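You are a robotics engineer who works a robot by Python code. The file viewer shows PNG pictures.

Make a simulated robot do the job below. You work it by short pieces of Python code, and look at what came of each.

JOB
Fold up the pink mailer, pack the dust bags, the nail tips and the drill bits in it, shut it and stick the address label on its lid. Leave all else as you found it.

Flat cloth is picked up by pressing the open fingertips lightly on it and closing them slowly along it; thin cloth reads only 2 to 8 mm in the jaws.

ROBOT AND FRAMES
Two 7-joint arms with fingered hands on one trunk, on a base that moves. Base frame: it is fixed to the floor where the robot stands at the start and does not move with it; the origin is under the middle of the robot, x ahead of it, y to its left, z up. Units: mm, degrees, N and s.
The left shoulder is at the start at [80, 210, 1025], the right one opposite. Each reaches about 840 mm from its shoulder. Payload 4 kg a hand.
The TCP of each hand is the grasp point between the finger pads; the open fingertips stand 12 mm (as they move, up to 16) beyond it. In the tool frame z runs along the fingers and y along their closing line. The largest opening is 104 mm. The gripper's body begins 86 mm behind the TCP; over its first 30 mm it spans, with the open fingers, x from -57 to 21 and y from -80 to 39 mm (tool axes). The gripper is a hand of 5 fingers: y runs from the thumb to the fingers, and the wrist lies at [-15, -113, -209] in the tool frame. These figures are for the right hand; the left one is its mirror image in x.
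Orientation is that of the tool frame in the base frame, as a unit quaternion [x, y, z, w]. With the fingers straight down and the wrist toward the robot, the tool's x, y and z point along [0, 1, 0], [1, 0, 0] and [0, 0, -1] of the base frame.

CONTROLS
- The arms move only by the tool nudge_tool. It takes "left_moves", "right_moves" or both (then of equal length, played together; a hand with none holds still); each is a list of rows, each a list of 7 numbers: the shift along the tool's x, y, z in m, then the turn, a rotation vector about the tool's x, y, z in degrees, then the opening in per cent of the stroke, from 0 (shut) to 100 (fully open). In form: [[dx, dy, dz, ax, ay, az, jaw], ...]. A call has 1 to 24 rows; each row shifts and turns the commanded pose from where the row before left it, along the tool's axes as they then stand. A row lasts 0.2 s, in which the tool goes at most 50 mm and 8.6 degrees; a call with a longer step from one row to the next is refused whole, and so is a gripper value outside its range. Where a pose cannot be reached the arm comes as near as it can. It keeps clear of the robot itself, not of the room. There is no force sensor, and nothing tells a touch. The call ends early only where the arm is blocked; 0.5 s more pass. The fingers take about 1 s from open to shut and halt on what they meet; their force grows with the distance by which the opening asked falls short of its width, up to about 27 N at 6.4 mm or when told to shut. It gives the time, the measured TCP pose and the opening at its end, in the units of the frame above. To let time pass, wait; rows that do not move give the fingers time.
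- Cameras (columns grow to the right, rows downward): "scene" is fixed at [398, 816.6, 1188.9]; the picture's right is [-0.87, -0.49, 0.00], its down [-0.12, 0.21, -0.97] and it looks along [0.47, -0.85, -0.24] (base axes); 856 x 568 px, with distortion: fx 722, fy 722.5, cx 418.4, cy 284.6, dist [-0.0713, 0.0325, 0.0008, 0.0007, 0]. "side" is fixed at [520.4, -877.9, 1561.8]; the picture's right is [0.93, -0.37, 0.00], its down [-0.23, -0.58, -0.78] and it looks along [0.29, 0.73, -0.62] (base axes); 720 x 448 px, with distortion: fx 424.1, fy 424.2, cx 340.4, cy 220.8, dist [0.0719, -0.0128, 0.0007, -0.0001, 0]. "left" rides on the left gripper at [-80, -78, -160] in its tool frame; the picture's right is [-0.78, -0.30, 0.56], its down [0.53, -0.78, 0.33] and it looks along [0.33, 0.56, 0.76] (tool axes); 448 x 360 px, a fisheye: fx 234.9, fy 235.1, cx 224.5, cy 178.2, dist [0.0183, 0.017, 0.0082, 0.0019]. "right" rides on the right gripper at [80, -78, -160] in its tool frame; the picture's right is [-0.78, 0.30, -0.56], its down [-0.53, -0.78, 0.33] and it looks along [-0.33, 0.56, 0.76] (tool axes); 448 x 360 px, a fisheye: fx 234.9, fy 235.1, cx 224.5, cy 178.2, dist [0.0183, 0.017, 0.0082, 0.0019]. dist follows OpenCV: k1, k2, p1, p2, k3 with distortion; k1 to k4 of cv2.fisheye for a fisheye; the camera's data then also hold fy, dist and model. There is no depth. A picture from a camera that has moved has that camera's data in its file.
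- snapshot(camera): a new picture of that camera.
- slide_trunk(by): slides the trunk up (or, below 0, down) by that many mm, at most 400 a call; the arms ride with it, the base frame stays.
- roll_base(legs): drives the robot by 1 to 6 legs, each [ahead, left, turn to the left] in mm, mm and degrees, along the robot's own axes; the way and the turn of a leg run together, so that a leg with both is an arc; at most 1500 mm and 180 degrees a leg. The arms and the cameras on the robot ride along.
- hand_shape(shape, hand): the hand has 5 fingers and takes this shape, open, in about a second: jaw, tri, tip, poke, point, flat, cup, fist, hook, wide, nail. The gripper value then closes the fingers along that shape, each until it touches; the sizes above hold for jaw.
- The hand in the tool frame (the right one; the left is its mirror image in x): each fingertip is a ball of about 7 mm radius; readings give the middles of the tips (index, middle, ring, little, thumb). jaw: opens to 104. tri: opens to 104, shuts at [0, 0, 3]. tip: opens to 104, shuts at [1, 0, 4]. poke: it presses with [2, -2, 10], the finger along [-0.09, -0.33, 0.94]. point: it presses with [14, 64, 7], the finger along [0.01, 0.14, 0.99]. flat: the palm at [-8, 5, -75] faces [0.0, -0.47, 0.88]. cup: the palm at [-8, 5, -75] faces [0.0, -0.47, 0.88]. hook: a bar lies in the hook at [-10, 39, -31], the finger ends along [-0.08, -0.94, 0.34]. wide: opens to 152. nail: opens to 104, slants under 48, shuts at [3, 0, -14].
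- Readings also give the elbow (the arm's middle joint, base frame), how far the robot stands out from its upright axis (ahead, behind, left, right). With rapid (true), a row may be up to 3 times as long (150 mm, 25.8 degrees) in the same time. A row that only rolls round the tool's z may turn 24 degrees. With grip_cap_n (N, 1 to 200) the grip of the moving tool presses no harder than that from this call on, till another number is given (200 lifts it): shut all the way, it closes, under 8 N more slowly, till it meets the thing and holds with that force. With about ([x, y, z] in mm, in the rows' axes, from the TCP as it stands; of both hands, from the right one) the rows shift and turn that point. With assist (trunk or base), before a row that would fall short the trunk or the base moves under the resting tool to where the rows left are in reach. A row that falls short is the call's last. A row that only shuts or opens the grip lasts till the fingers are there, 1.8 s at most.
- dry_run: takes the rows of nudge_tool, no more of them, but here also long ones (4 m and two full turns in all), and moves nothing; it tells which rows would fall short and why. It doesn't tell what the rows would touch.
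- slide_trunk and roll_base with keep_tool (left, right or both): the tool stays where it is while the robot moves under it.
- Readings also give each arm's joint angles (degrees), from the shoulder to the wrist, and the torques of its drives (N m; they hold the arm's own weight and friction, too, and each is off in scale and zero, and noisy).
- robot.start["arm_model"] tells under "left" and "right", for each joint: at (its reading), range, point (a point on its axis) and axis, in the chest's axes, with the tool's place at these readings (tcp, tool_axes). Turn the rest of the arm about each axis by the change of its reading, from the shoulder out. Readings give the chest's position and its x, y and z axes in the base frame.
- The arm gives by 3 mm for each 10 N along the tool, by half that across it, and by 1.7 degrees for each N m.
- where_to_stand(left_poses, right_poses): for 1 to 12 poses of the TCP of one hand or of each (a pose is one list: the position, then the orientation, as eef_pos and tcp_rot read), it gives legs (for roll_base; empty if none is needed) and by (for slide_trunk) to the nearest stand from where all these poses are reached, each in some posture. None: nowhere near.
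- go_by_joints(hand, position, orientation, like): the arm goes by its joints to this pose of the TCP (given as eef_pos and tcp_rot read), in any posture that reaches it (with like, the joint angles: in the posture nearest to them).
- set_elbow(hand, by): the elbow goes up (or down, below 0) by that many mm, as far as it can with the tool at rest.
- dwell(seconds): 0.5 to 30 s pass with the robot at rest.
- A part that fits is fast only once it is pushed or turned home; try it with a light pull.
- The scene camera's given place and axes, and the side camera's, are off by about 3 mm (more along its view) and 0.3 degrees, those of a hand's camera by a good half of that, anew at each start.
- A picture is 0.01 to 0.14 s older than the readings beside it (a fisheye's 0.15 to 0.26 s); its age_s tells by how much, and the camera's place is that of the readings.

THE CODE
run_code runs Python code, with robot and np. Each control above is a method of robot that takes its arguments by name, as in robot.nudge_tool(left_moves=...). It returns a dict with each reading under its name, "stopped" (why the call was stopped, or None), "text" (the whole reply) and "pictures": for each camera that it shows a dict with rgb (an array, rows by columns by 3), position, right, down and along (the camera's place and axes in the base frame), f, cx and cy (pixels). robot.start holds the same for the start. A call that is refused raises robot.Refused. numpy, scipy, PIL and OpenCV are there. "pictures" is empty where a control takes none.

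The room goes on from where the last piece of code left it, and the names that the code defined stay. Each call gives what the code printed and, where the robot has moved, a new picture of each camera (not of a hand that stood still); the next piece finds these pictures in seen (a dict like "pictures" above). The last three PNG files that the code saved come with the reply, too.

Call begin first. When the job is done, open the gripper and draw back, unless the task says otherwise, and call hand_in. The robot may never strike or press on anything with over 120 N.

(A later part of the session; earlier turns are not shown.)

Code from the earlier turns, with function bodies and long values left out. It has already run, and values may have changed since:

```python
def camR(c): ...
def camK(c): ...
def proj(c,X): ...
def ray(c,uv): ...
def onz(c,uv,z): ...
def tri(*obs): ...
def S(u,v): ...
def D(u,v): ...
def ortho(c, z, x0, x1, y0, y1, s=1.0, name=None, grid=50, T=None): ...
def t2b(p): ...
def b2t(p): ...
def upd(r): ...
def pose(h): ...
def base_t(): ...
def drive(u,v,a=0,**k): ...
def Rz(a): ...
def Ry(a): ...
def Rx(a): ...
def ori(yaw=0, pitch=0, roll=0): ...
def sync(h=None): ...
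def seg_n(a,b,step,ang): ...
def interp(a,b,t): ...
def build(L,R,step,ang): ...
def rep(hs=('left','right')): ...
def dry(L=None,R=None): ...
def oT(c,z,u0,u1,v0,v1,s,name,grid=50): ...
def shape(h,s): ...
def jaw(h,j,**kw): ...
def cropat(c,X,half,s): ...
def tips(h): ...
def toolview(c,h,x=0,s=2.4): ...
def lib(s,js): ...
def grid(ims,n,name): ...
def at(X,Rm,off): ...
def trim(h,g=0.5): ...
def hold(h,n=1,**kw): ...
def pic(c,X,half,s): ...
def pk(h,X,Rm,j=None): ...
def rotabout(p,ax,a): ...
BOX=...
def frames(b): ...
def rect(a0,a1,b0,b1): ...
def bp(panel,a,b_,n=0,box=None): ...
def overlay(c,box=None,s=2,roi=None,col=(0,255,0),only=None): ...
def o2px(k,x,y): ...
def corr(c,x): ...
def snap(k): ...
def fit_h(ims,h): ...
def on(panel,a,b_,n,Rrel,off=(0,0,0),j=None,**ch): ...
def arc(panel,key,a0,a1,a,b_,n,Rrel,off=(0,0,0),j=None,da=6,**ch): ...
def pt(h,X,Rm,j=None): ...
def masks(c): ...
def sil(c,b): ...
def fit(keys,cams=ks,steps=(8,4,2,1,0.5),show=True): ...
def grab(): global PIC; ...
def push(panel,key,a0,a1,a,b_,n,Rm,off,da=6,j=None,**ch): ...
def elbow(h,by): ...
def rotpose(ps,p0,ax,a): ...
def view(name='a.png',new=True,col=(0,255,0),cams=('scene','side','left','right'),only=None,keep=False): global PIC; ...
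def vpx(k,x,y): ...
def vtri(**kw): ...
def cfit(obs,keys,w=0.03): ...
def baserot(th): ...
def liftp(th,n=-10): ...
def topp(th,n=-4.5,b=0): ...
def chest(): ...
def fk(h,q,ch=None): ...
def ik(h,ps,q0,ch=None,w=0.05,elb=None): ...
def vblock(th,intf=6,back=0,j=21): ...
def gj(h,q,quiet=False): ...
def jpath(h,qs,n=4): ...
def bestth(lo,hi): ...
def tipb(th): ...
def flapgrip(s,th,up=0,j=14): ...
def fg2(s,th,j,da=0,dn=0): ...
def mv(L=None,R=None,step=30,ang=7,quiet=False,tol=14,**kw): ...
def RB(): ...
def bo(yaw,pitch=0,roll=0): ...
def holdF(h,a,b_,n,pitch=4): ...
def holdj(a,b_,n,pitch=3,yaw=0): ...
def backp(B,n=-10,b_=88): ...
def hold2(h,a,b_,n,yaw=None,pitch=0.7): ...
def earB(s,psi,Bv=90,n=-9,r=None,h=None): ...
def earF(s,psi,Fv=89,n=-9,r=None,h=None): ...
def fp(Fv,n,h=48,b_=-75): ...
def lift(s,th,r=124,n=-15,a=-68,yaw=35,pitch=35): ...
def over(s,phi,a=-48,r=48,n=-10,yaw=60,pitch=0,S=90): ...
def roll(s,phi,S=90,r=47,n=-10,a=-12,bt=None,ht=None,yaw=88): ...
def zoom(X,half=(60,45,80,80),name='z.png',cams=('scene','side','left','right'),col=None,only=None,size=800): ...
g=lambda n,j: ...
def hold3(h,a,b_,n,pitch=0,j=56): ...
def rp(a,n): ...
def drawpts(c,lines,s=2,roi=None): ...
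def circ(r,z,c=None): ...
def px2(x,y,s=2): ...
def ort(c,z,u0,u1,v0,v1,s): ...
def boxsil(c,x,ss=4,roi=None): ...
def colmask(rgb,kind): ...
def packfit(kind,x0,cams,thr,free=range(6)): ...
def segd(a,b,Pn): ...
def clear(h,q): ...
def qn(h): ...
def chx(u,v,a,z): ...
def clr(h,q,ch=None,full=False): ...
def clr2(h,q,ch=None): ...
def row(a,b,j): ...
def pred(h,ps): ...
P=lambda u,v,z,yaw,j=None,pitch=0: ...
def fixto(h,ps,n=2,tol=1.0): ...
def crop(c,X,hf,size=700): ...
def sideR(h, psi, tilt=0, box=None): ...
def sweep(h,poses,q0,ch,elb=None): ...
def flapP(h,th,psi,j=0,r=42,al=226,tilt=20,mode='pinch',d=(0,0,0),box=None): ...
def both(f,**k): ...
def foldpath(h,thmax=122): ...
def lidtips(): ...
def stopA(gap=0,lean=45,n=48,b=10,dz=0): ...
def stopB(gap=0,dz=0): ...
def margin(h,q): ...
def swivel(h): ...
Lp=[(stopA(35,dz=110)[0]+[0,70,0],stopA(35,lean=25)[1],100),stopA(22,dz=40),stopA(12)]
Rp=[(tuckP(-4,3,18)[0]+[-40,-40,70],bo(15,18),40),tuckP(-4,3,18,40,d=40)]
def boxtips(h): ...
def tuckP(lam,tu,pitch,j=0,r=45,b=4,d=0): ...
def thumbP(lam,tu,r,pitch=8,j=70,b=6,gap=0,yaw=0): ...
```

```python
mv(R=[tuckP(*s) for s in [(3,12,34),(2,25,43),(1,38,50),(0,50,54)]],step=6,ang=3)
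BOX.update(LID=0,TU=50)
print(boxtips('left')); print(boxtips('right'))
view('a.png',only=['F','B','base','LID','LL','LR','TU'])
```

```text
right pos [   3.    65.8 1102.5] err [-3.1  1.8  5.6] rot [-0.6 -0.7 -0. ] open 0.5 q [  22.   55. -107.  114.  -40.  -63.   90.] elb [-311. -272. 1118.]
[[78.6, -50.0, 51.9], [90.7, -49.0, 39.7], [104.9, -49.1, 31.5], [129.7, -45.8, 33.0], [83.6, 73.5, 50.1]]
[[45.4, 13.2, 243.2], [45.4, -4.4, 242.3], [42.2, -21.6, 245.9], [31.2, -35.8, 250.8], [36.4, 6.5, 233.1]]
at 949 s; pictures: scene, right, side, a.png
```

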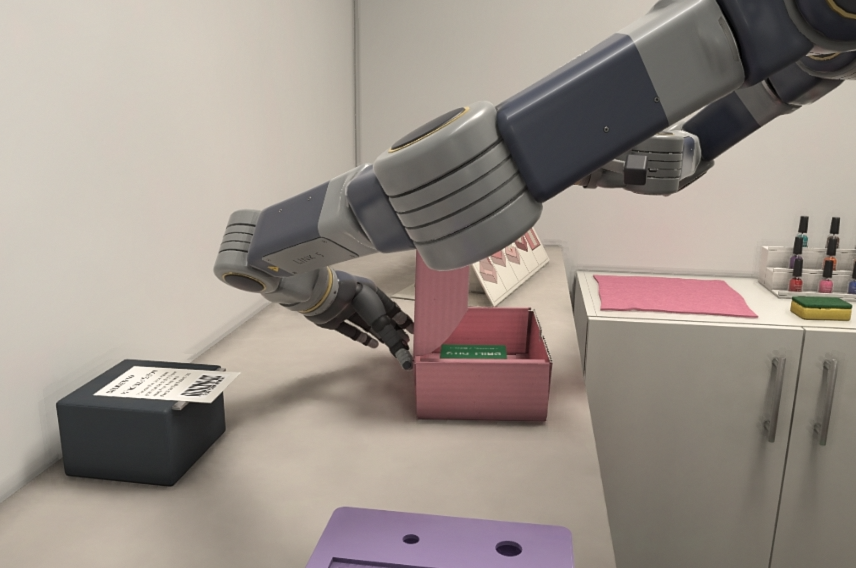

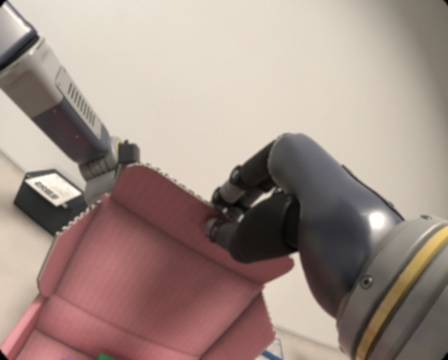

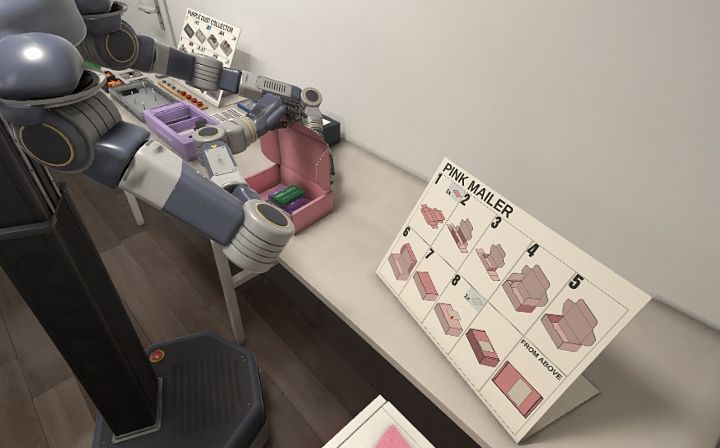

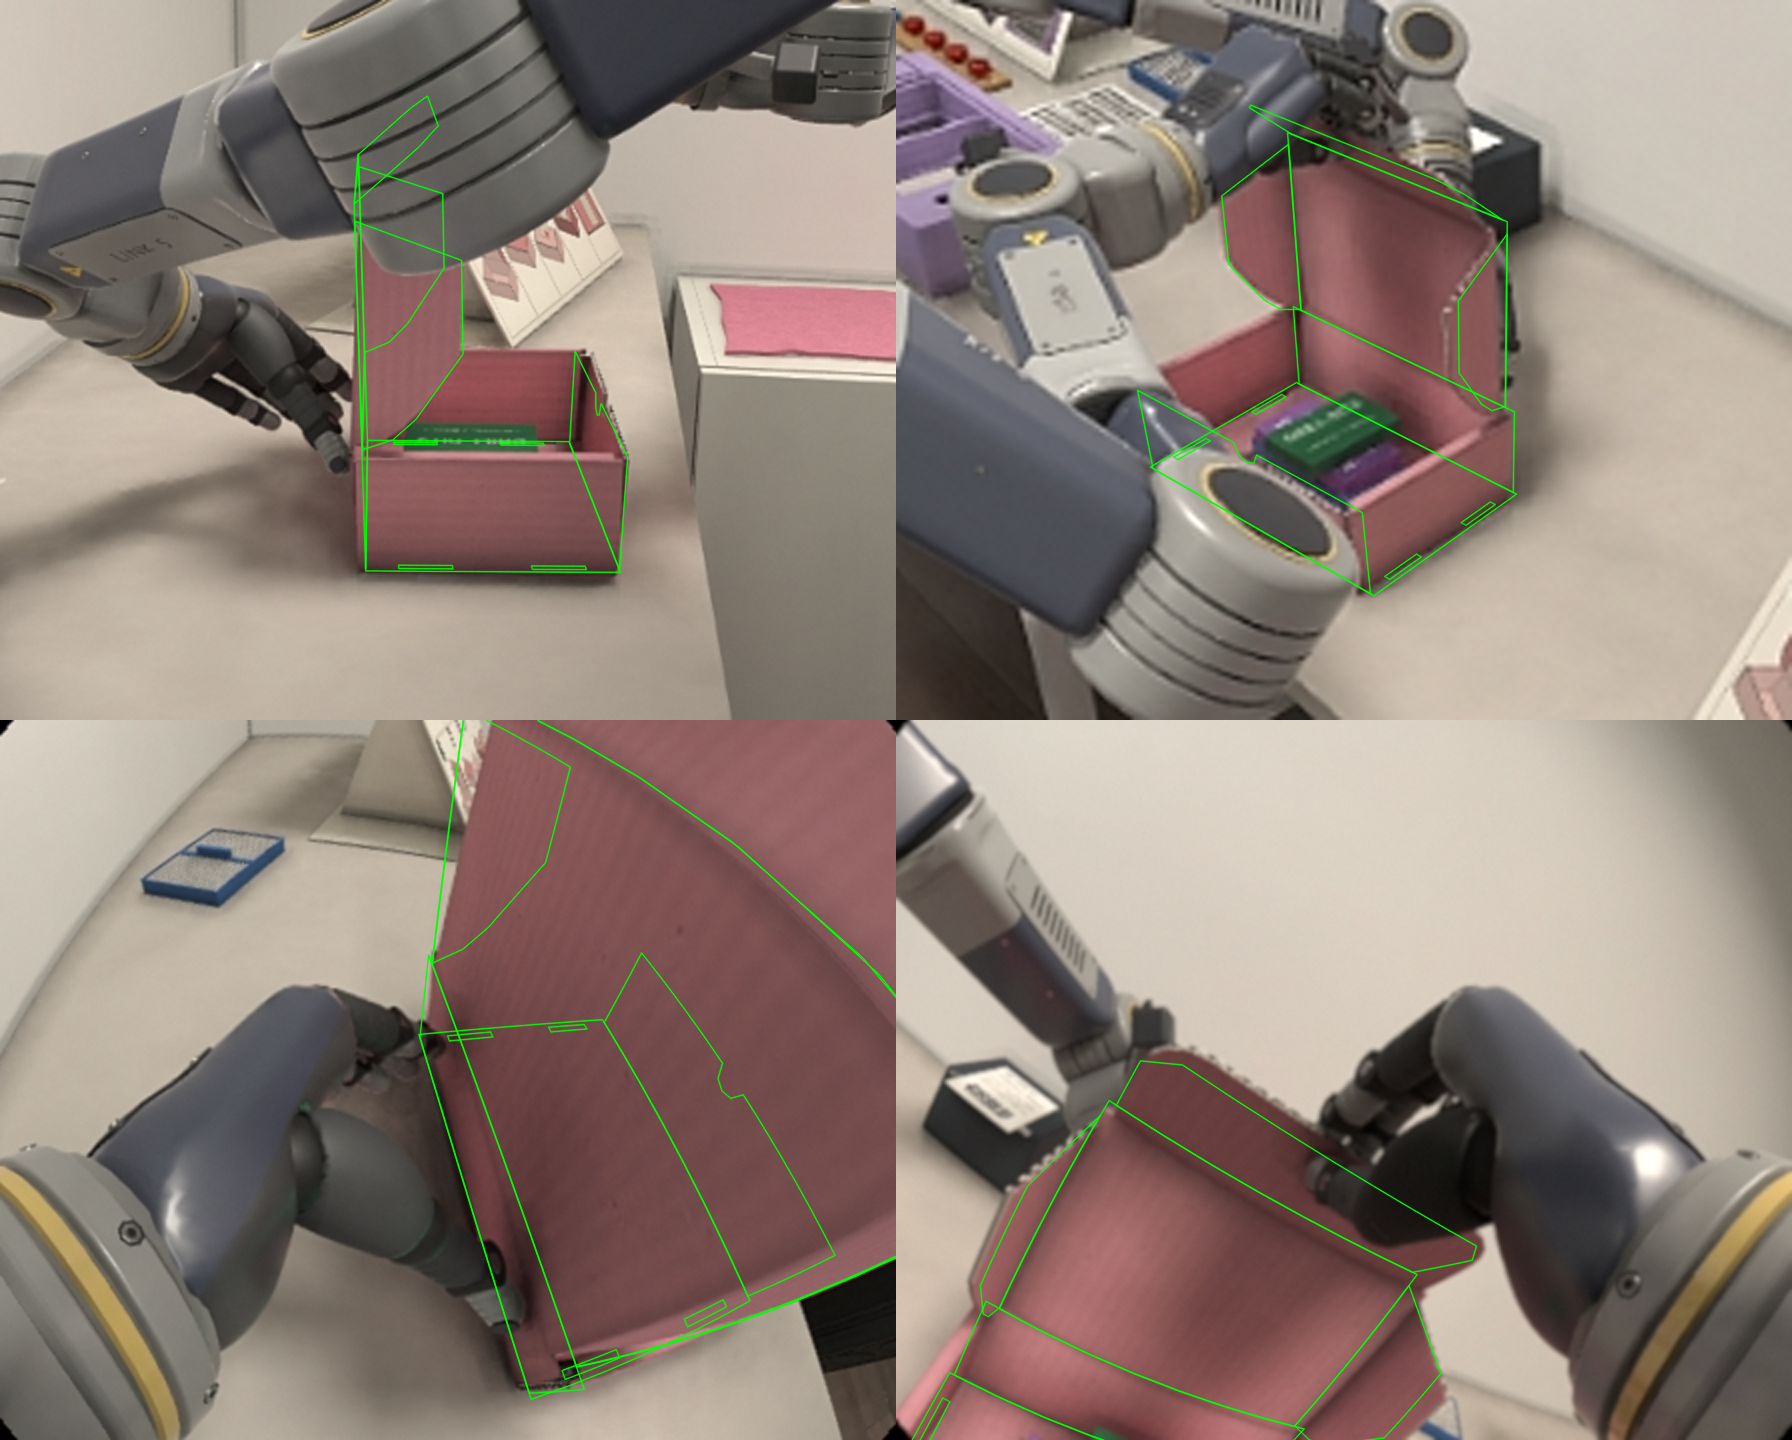

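```python
mv(R=[tuckP(*s) for s in [(-1,65,58),(-2,82,62)]],step=5,ang=3)
grab(); BOX.update(LID=1,TU=72,yaw=6.5)
fit(['u','v','yaw','LID','TU'],cams=('scene','side','left','right'),steps=(2,1,0.5))
print(boxtips('left')); print(boxtips('right'))
view('a.png',new=False,only=['F','B','base','LID','LL','LR','TU'])
```

```text
right pos [  -1.3   65.3 1078.1] err [-1.4  2.2  2.5] rot [-0.3 -0.7 -0.1] open 1.2 q [  26.   50. -116.  107.  -61.  -63.  104.] elb [-329. -268. 1101.]
{'u': -33.1, 'v': 54.9, 'yaw': 6.5, 'LID': -2.0, 'TU': 78.0}
[[79.2, -48.0, 51.9], [91.3, -46.5, 39.7], [105.5, -46.2, 31.5], [130.2, -42.0, 33.0], [77.7, 72.2, 47.8]]
[[37.1, 11.6, 217.5], [36.7, -4.2, 219.4], [35.3, -20.9, 219.6], [24.8, -36.3, 224.2], [32.1, 6.1, 207.0]]
at 951 s; pictures: scene, right, side, a.png
```

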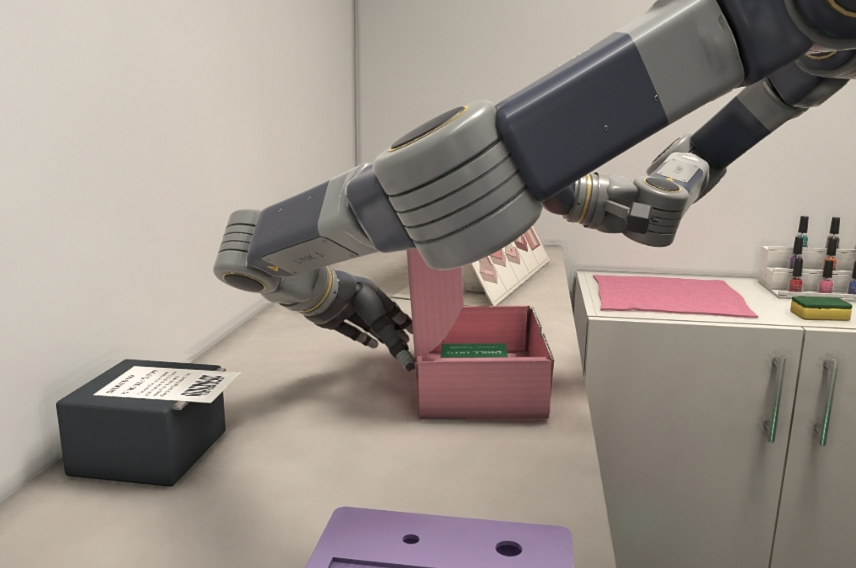

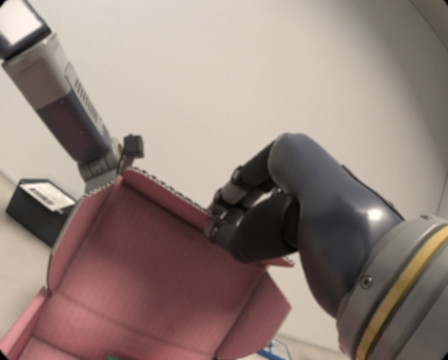

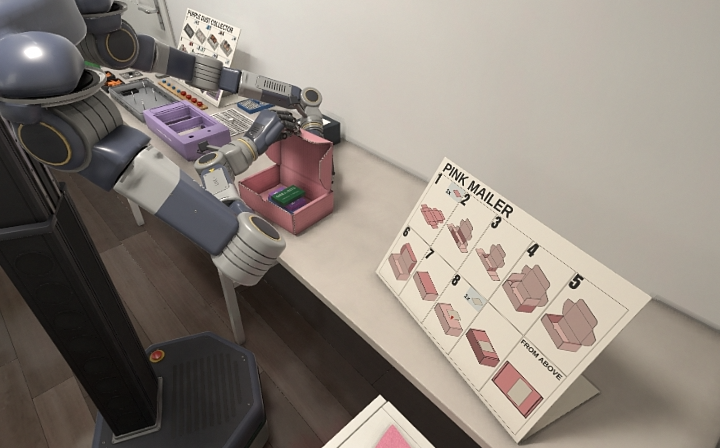

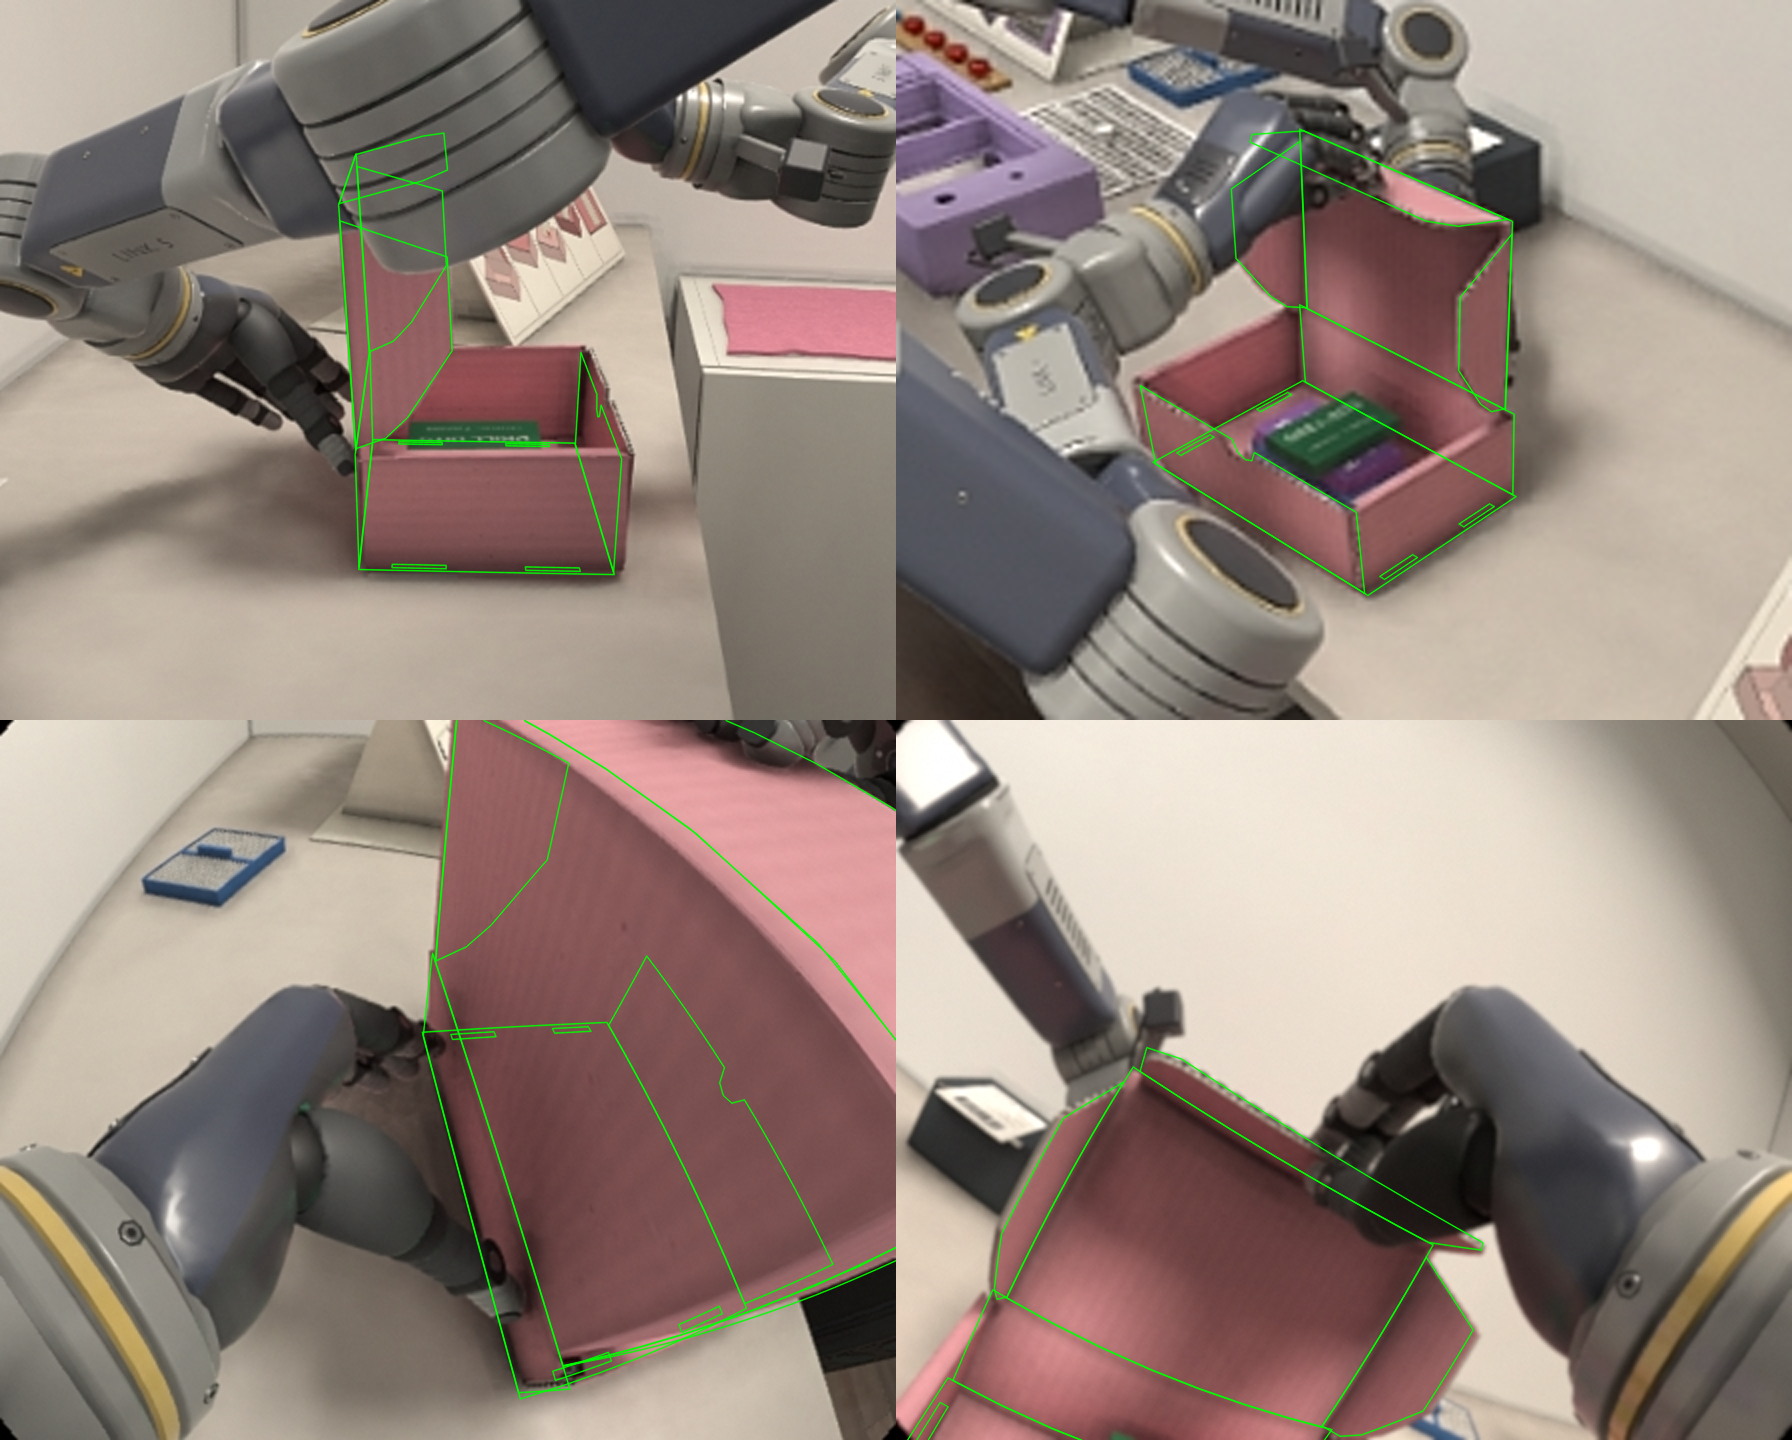

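```python
BOX.update(u=-34.5,v=54.5,yaw=7.8)
mv(R=[tuckP(*s) for s in [(4,84,66),(7,92,69),(8,101,72)]],step=5,ang=3)
grab(); BOX.update(LID=8,TU=97)
fit(['LID','TU'],cams=('scene','side','left','right'),steps=(2,1,0.5))
print(boxtips('left')); print(boxtips('right'))
view('a.png',new=False,only=['F','B','base','LID','LL','LR','TU'])
```

```text
right pos [ -25.6   62.8 1057.4] err [-2.7  2.7  5.3] rot [-0.2 -0.8  0.3] open 1.4 q [  28.   46. -126.  100.  -81.  -72.  117.] elb [-341. -264. 1089.]
{'LID': 6.0, 'TU': 93.0}
[[79.3, -49.2, 51.9], [91.4, -48.0, 39.7], [105.6, -48.0, 31.5], [130.4, -44.4, 33.0], [79.2, 71.0, 48.6]]
[[14.1, 11.8, 197.6], [14.8, -3.8, 199.8], [11.1, -20.7, 199.1], [-0.7, -34.2, 201.4], [10.4, 7.1, 184.8]]
at 953 s; pictures: scene, right, side, a.png
```

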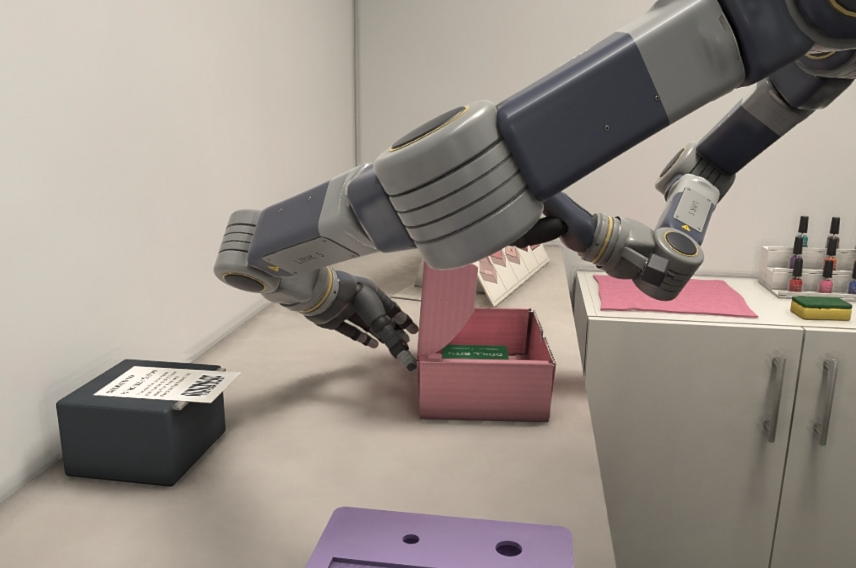

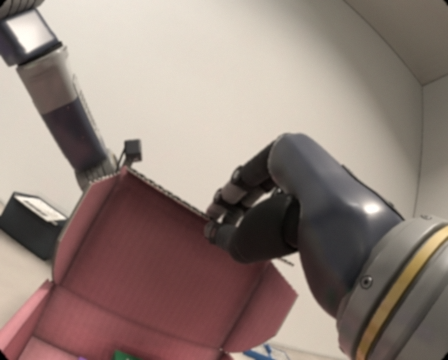

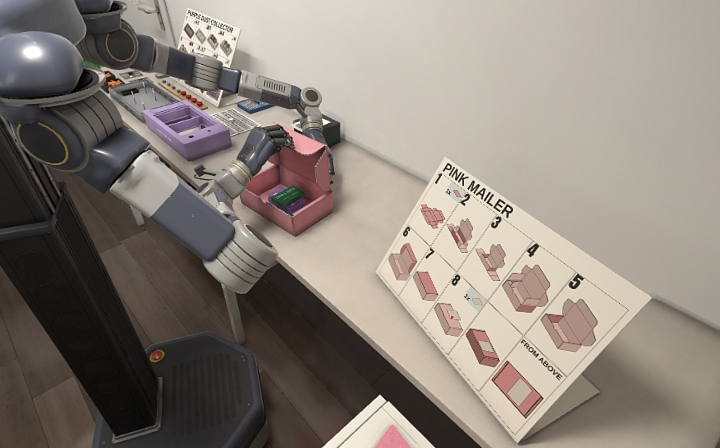

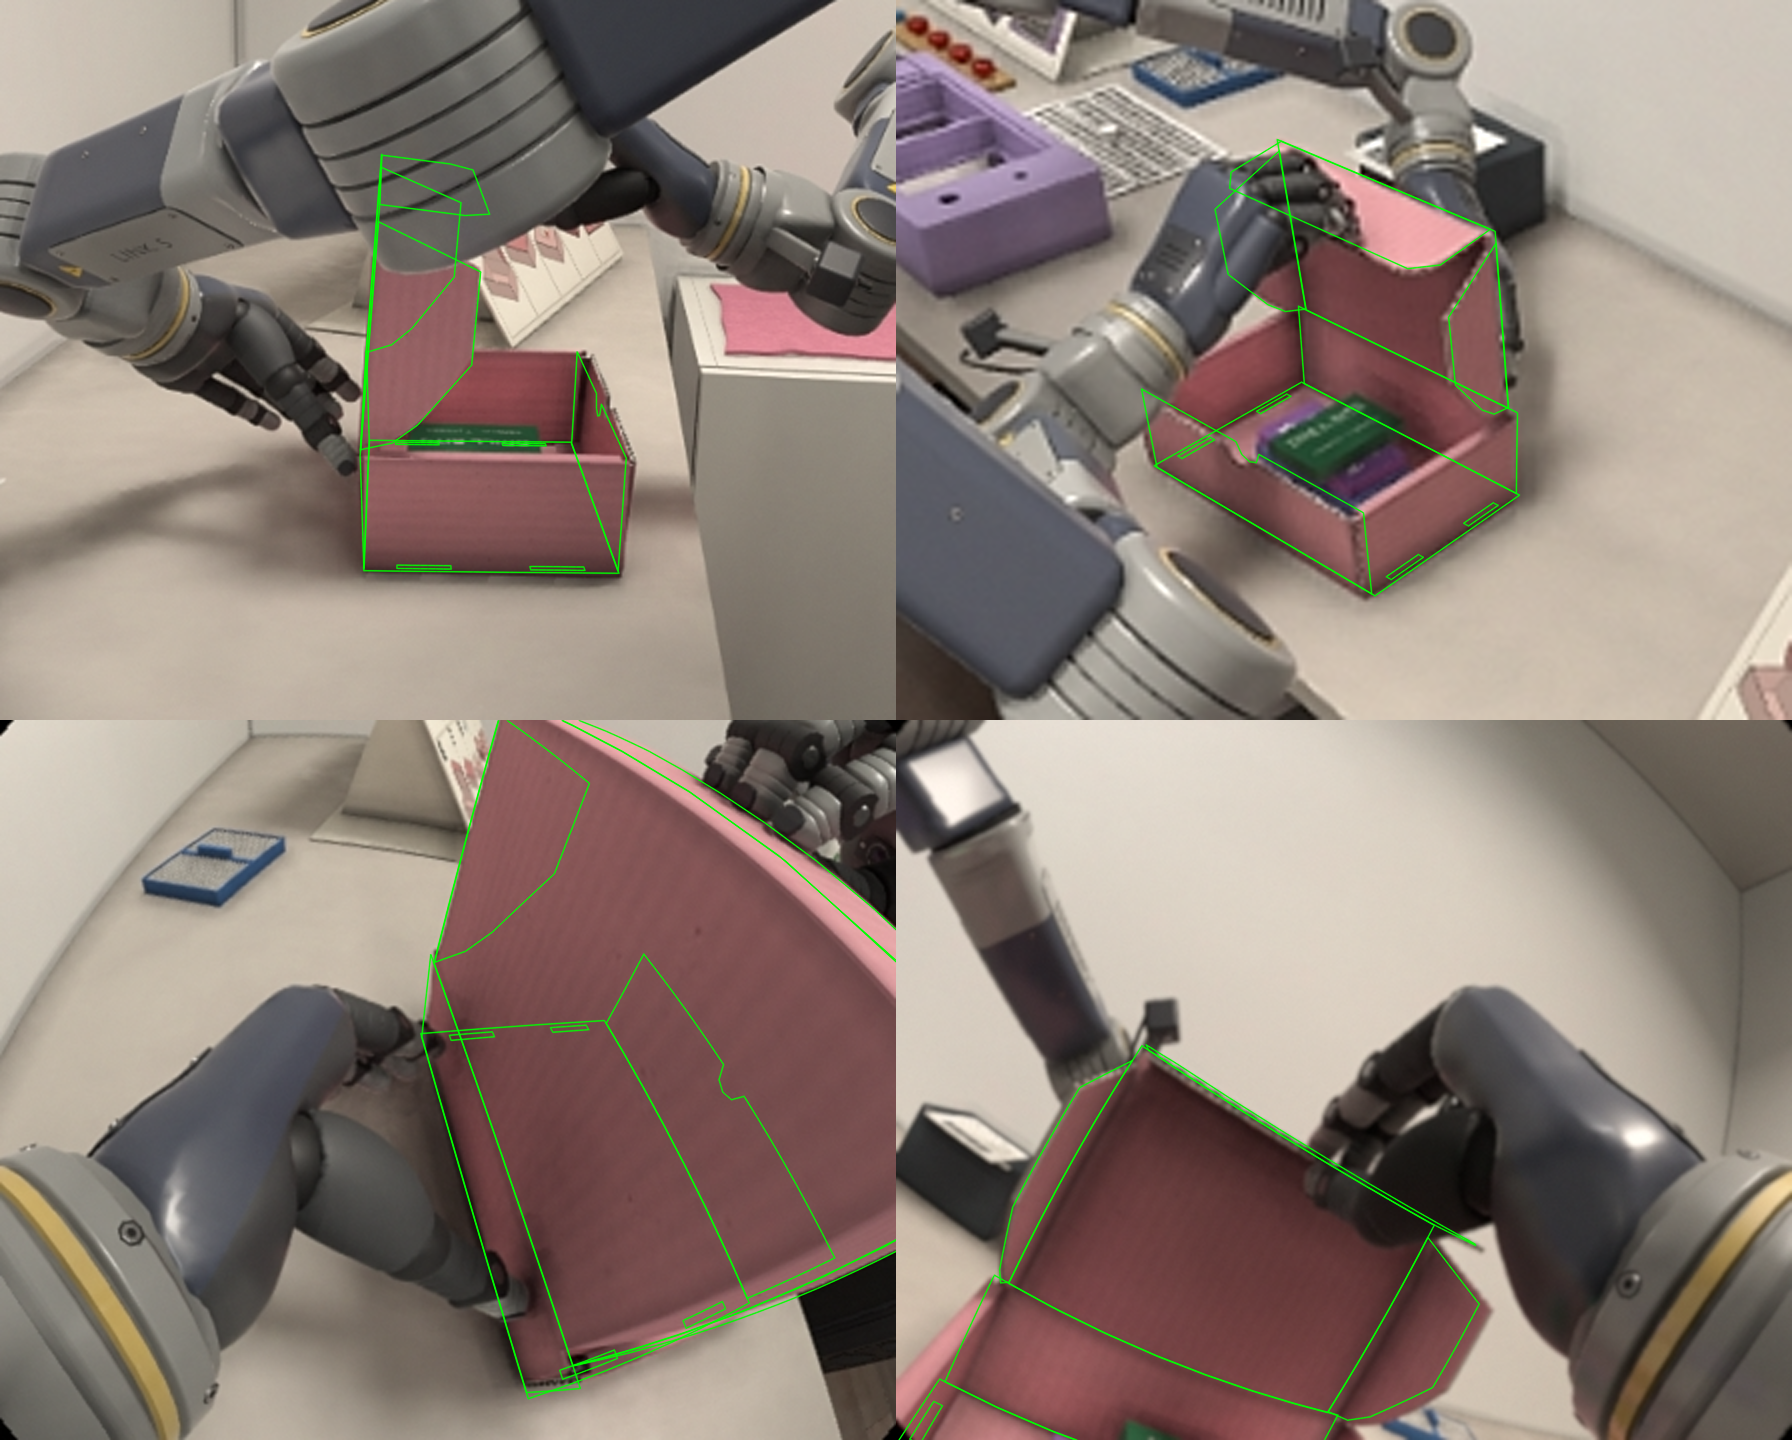

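```python
mv(R=[tuckP(8,108,74)],step=4,ang=3)
print(boxtips('right'))
grab(); BOX.update(LID=6,TU=101); fit(['LID','TU'],steps=(2,1,0.5))
mv(R=[tuckP(*s) for s in [(6,90,68),(4,75,64),(2,64,60)]],step=6,ang=3)
mv(R=(None,None,35))
mv(R=[tuckP(2,64,60,35,d=45)],step=15)
mv(R=[(tuckP(2,64,40,35,d=70)[0]+[0,0,40],bo(10,35),35)],step=20,ang=6)
grab(); BOX.update(LID=0,TU=62); fit(['u','v','yaw','LID','TU'],steps=(4,2,1,0.5))
view('a.png',new=False,only=['F','B','base','LID','LL','LR','TU'])
```

```text
right pos [ -23.3   63.  1052.8] err [-2.2  2.7  5.9] rot [-0.1 -1.1  0.2] open 1.3 q [  26.   45. -126.   96.  -84.  -74.  120.] elb [-339. -261. 1082.]
[[17.9, 14.4, 194.9], [16.8, -3.8, 196.1], [12.4, -19.8, 194.1], [1.3, -34.3, 196.3], [12.6, 7.1, 179.7]]
{'LID': 6.5, 'TU': 100.0}
right pos [  -5.4   63.8 1086.5] err [0.5 1.4 0.1] rot [-0.4 -0.2  0.1] open 1.0 q [  26.   50. -114.  111.  -56.  -63.   98.] elb [-330. -270. 1100.]
right pos [  -5.7   63.9 1086.5] err [0.2 1.5 0.1] rot [-0.2 -0.3  0.1] open 36.2 q [  26.   50. -114.  110.  -56.  -63.   98.] elb [-332. -272. 1097.]
right pos [ -44.6   57.5 1108.9] err [-0.2  0.4  0. ] rot [-0.2 -0.3  0.1] open 36.2 q [  31.   51. -119.  120.  -56.  -67.   93.] elb [-344. -281. 1104.]
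right pos [ -49.9   59.2 1179.1] err [-0.3  2.8 -1.7] rot [-0.1 -0.1 -0. ] open 36.4 q [ 24.  78. -84. 129.  20. -68.  68.] elb [-291. -311. 1218.]
{'u': -35.1, 'v': 52.4, 'yaw': 6.6, 'LID': 0.0, 'TU': 66.5}
at 961 s; pictures: scene, right, side, a.png
```

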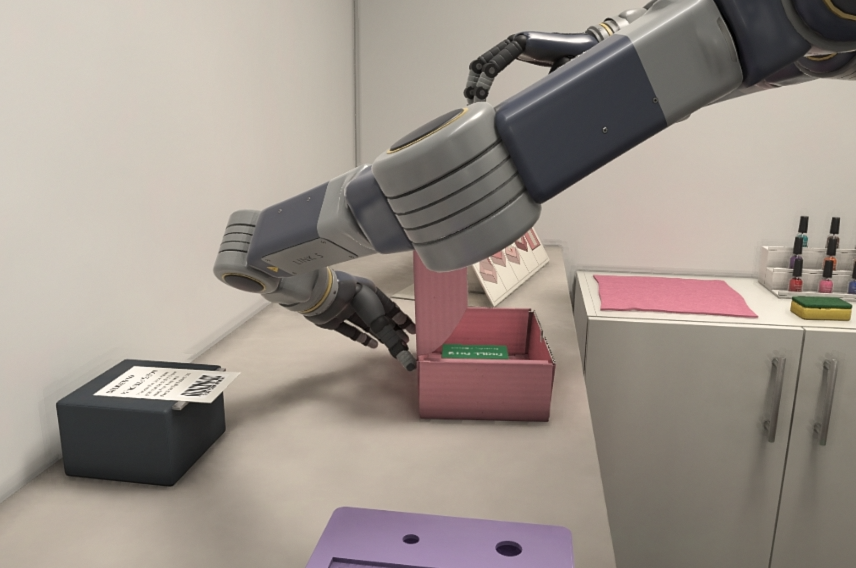

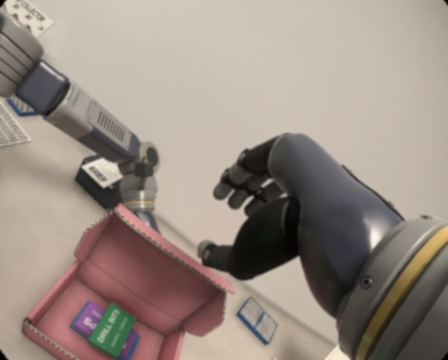

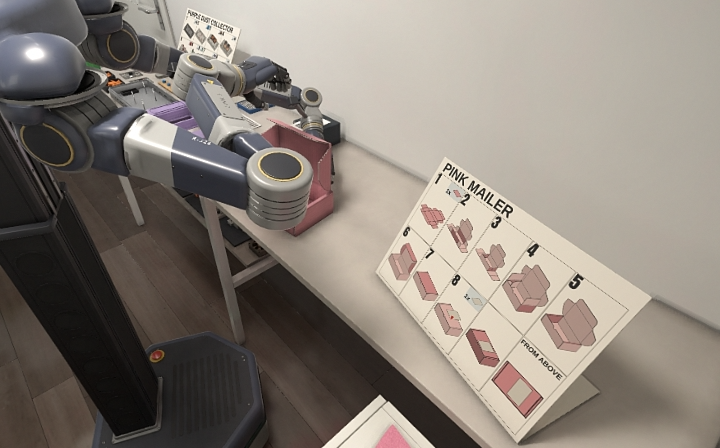

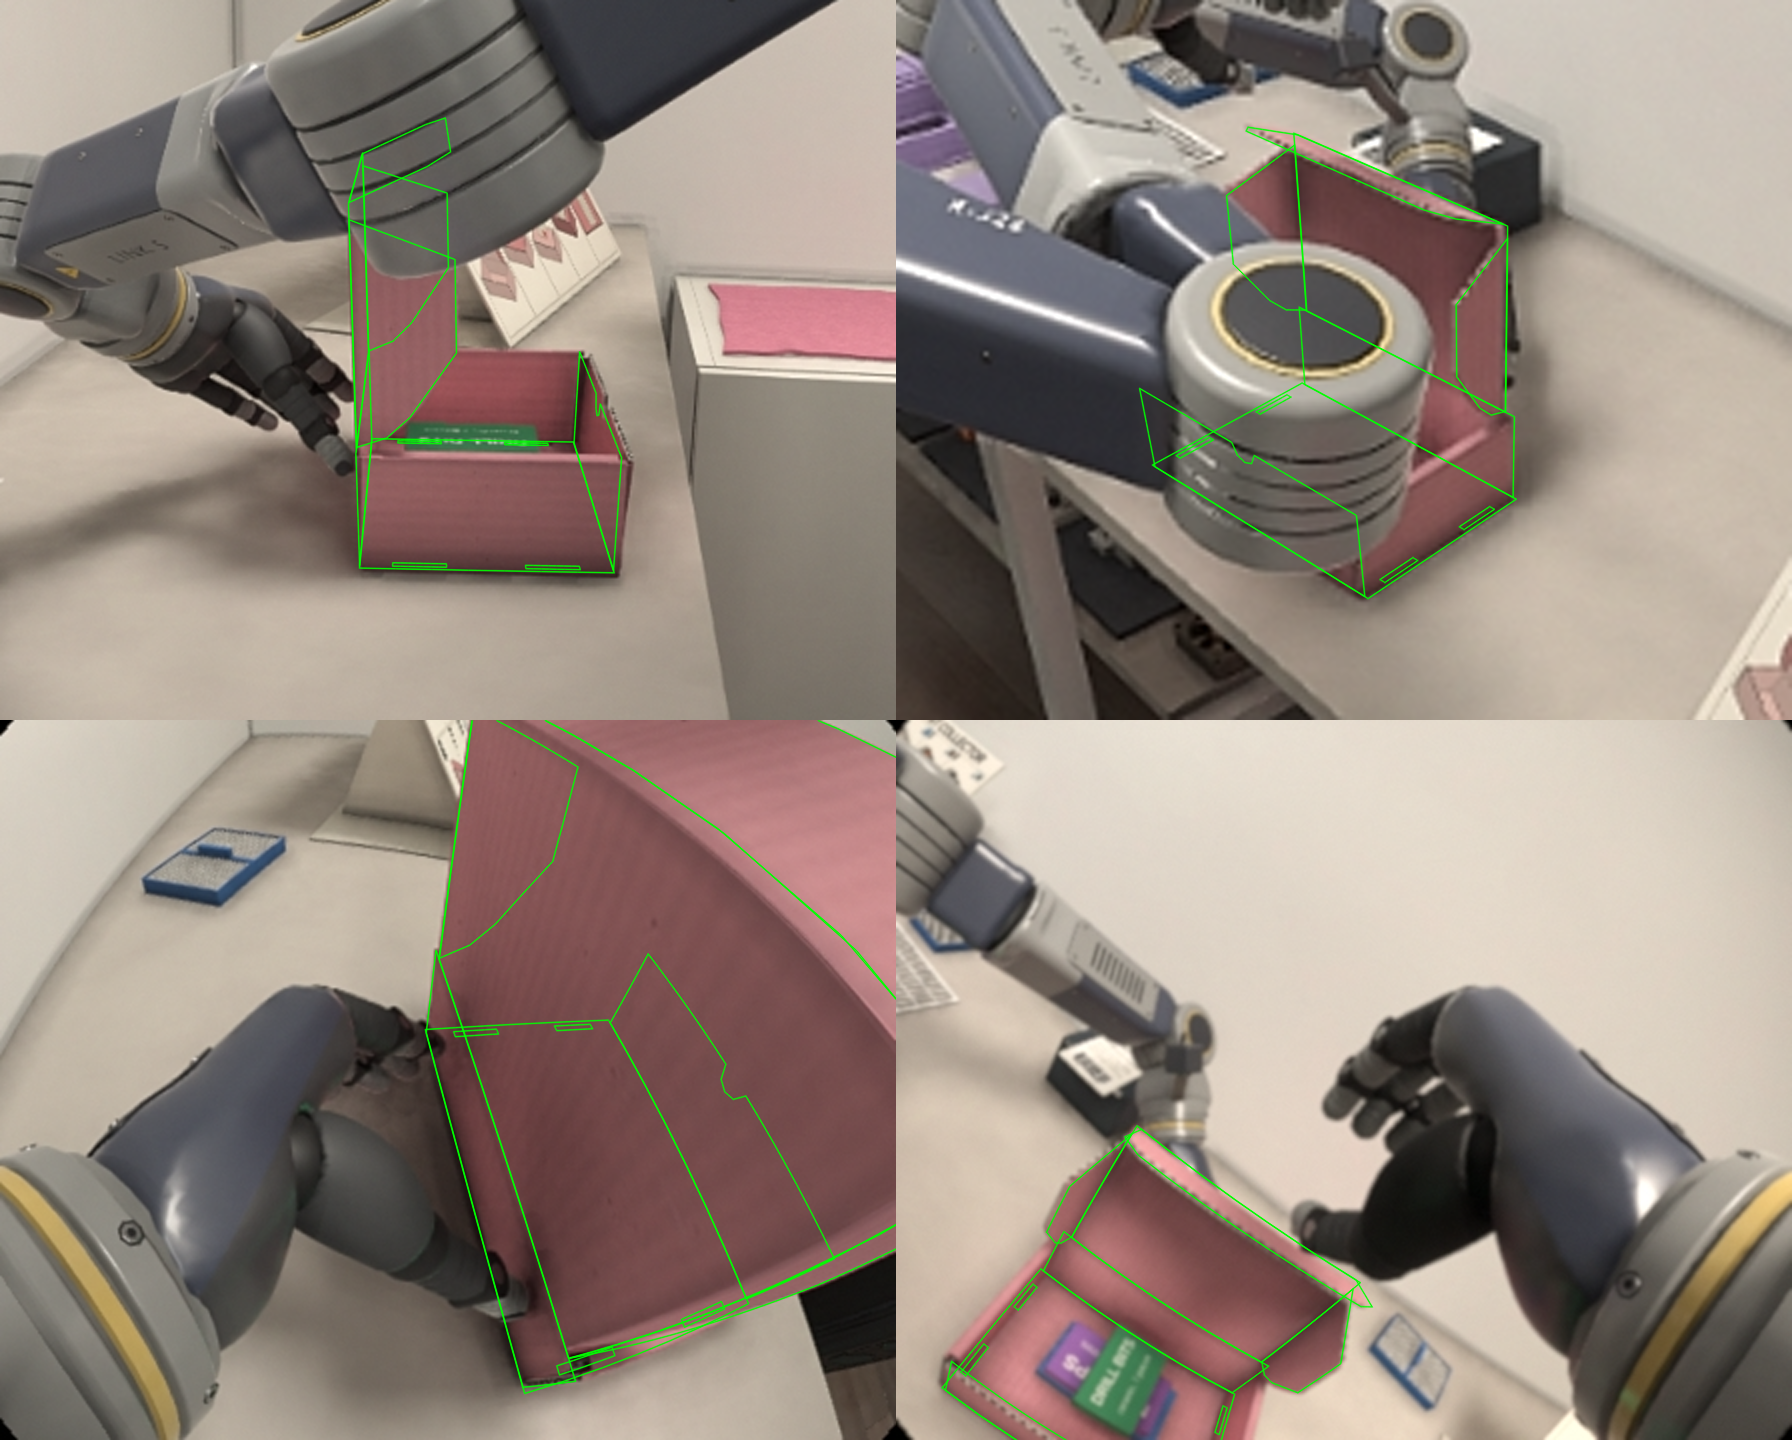

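```python
BOX.update(u=-36.3,v=54,yaw=7.2,F=87.5,TU=66,LID=0)
def rr(lam,tu): return 41-7*np.radians(lam+tu-66)
def clP(lam,tu,gap=0,pitch=12,j=55,b=0): return thumbP(lam,tu,rr(lam,tu),pitch,j,b,gap)
S2=[(8,68),(18,76),(28,86),(38,96),(48,102),(56,104),(62,105),(68,105),(74,101)]
dry(R=[clP(0,66,40),clP(0,66,0)]+[clP(*s) for s in S2])
for s in S2:
    p,Rm,j=clP(*s); bx=dict(BOX,LID=s[0],TU=s[1]); M=frames(bx)['LID']
    idx=p+Rm@[6,7+.52*j,4]; th=p+Rm@[0,-8-.52*j,2.5]
    print(s,'index in lid frame',((idx-M[:3,3])@M[:3,:3]).round(1),'thumb',((th-bp('base',0,0,0))@RB()).round(1),'tip',((bp('TU',332,0,-1.35,bx)-bp('base',0,0,0))@RB()).round(1))
print('front top inner',((bp('F',-136.3,0,1.35)-bp('base',0,0,0))@RB()).round(1))
mv(R=[(clP(0,66,50)[0]+[-10,0,10],bo(0,20),55),clP(0,66,15)],step=20,ang=6)
sync('right'); mv(R=clP(0,66,3),step=6)
view('a.png',only=['F','B','base','LID','LL','LR','TU'])
```

```text
every row is in reach
right fingertips at the last pose, as now bent (base frame): [[723.0, 56.0, 955.0], [731.0, 41.0, 955.0], [738.0, 26.0, 958.0], [745.0, 13.0, 971.0], [681.0, 28.0, 945.0]]
(8, 68) index in lid frame [301.2   6.  -38.2] thumb [ 22.4  -0.  220.4] tip [  1.5   0.  219.1]
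(18, 76) index in lid frame [283.2   6.  -37.5] thumb [ -2.8  -0.  203.9] tip [-24.4   0.  196.2]
(28, 86) index in lid frame [264.4   6.  -35.2] thumb [-22.8   0.  183. ] tip [-42.8   0.  167.3]
(38, 96) index in lid frame [246.7   6.  -32. ] thumb [-37.3  -0.  160.5] tip [-52.6  -0.  137.3]
(48, 102) index in lid frame [232.7   6.  -27.2] thumb [-48.7  -0.  138.9] tip [-58.   -0.  110.8]
(56, 104) index in lid frame [224.   6. -22.] thumb [-56.4   0.  121.8] tip [-61.1   0.   91.4]
(62, 105) index in lid frame [218.5   6.  -17.4] thumb [-60.8  -0.  108.5] tip [-62.1  -0.   76.9]
(68, 105) index in lid frame [214.    6.  -12.1] thumb [-64.4  -0.   95.1] tip [-62.5  -0.   62.8]
(74, 101) index in lid frame [212.1   6.   -6. ] thumb [-68.6  -0.   81.6] tip [-65.5  -0.   49.2]
front top inner [-71.8   0.   66. ]
right pos [  49.5   65.1 1114.1] err [0.4 0.3 0.7] rot [ 0.1 -0.2 -0.1] open 55.3 q [  5.  82. -81.  95.  41. -72.  60.] elb [-218. -243. 1243.]
right pos [  45.4   64.1 1102.1] err [ 1.6 -0.  -0.6] rot [-0.1  0.4 -0.1] open 55.3 q [  6.  81. -82.  96.  40. -72.  61.] elb [-218. -245. 1235.]
at 965 s; pictures: scene, right, side, a.png
```

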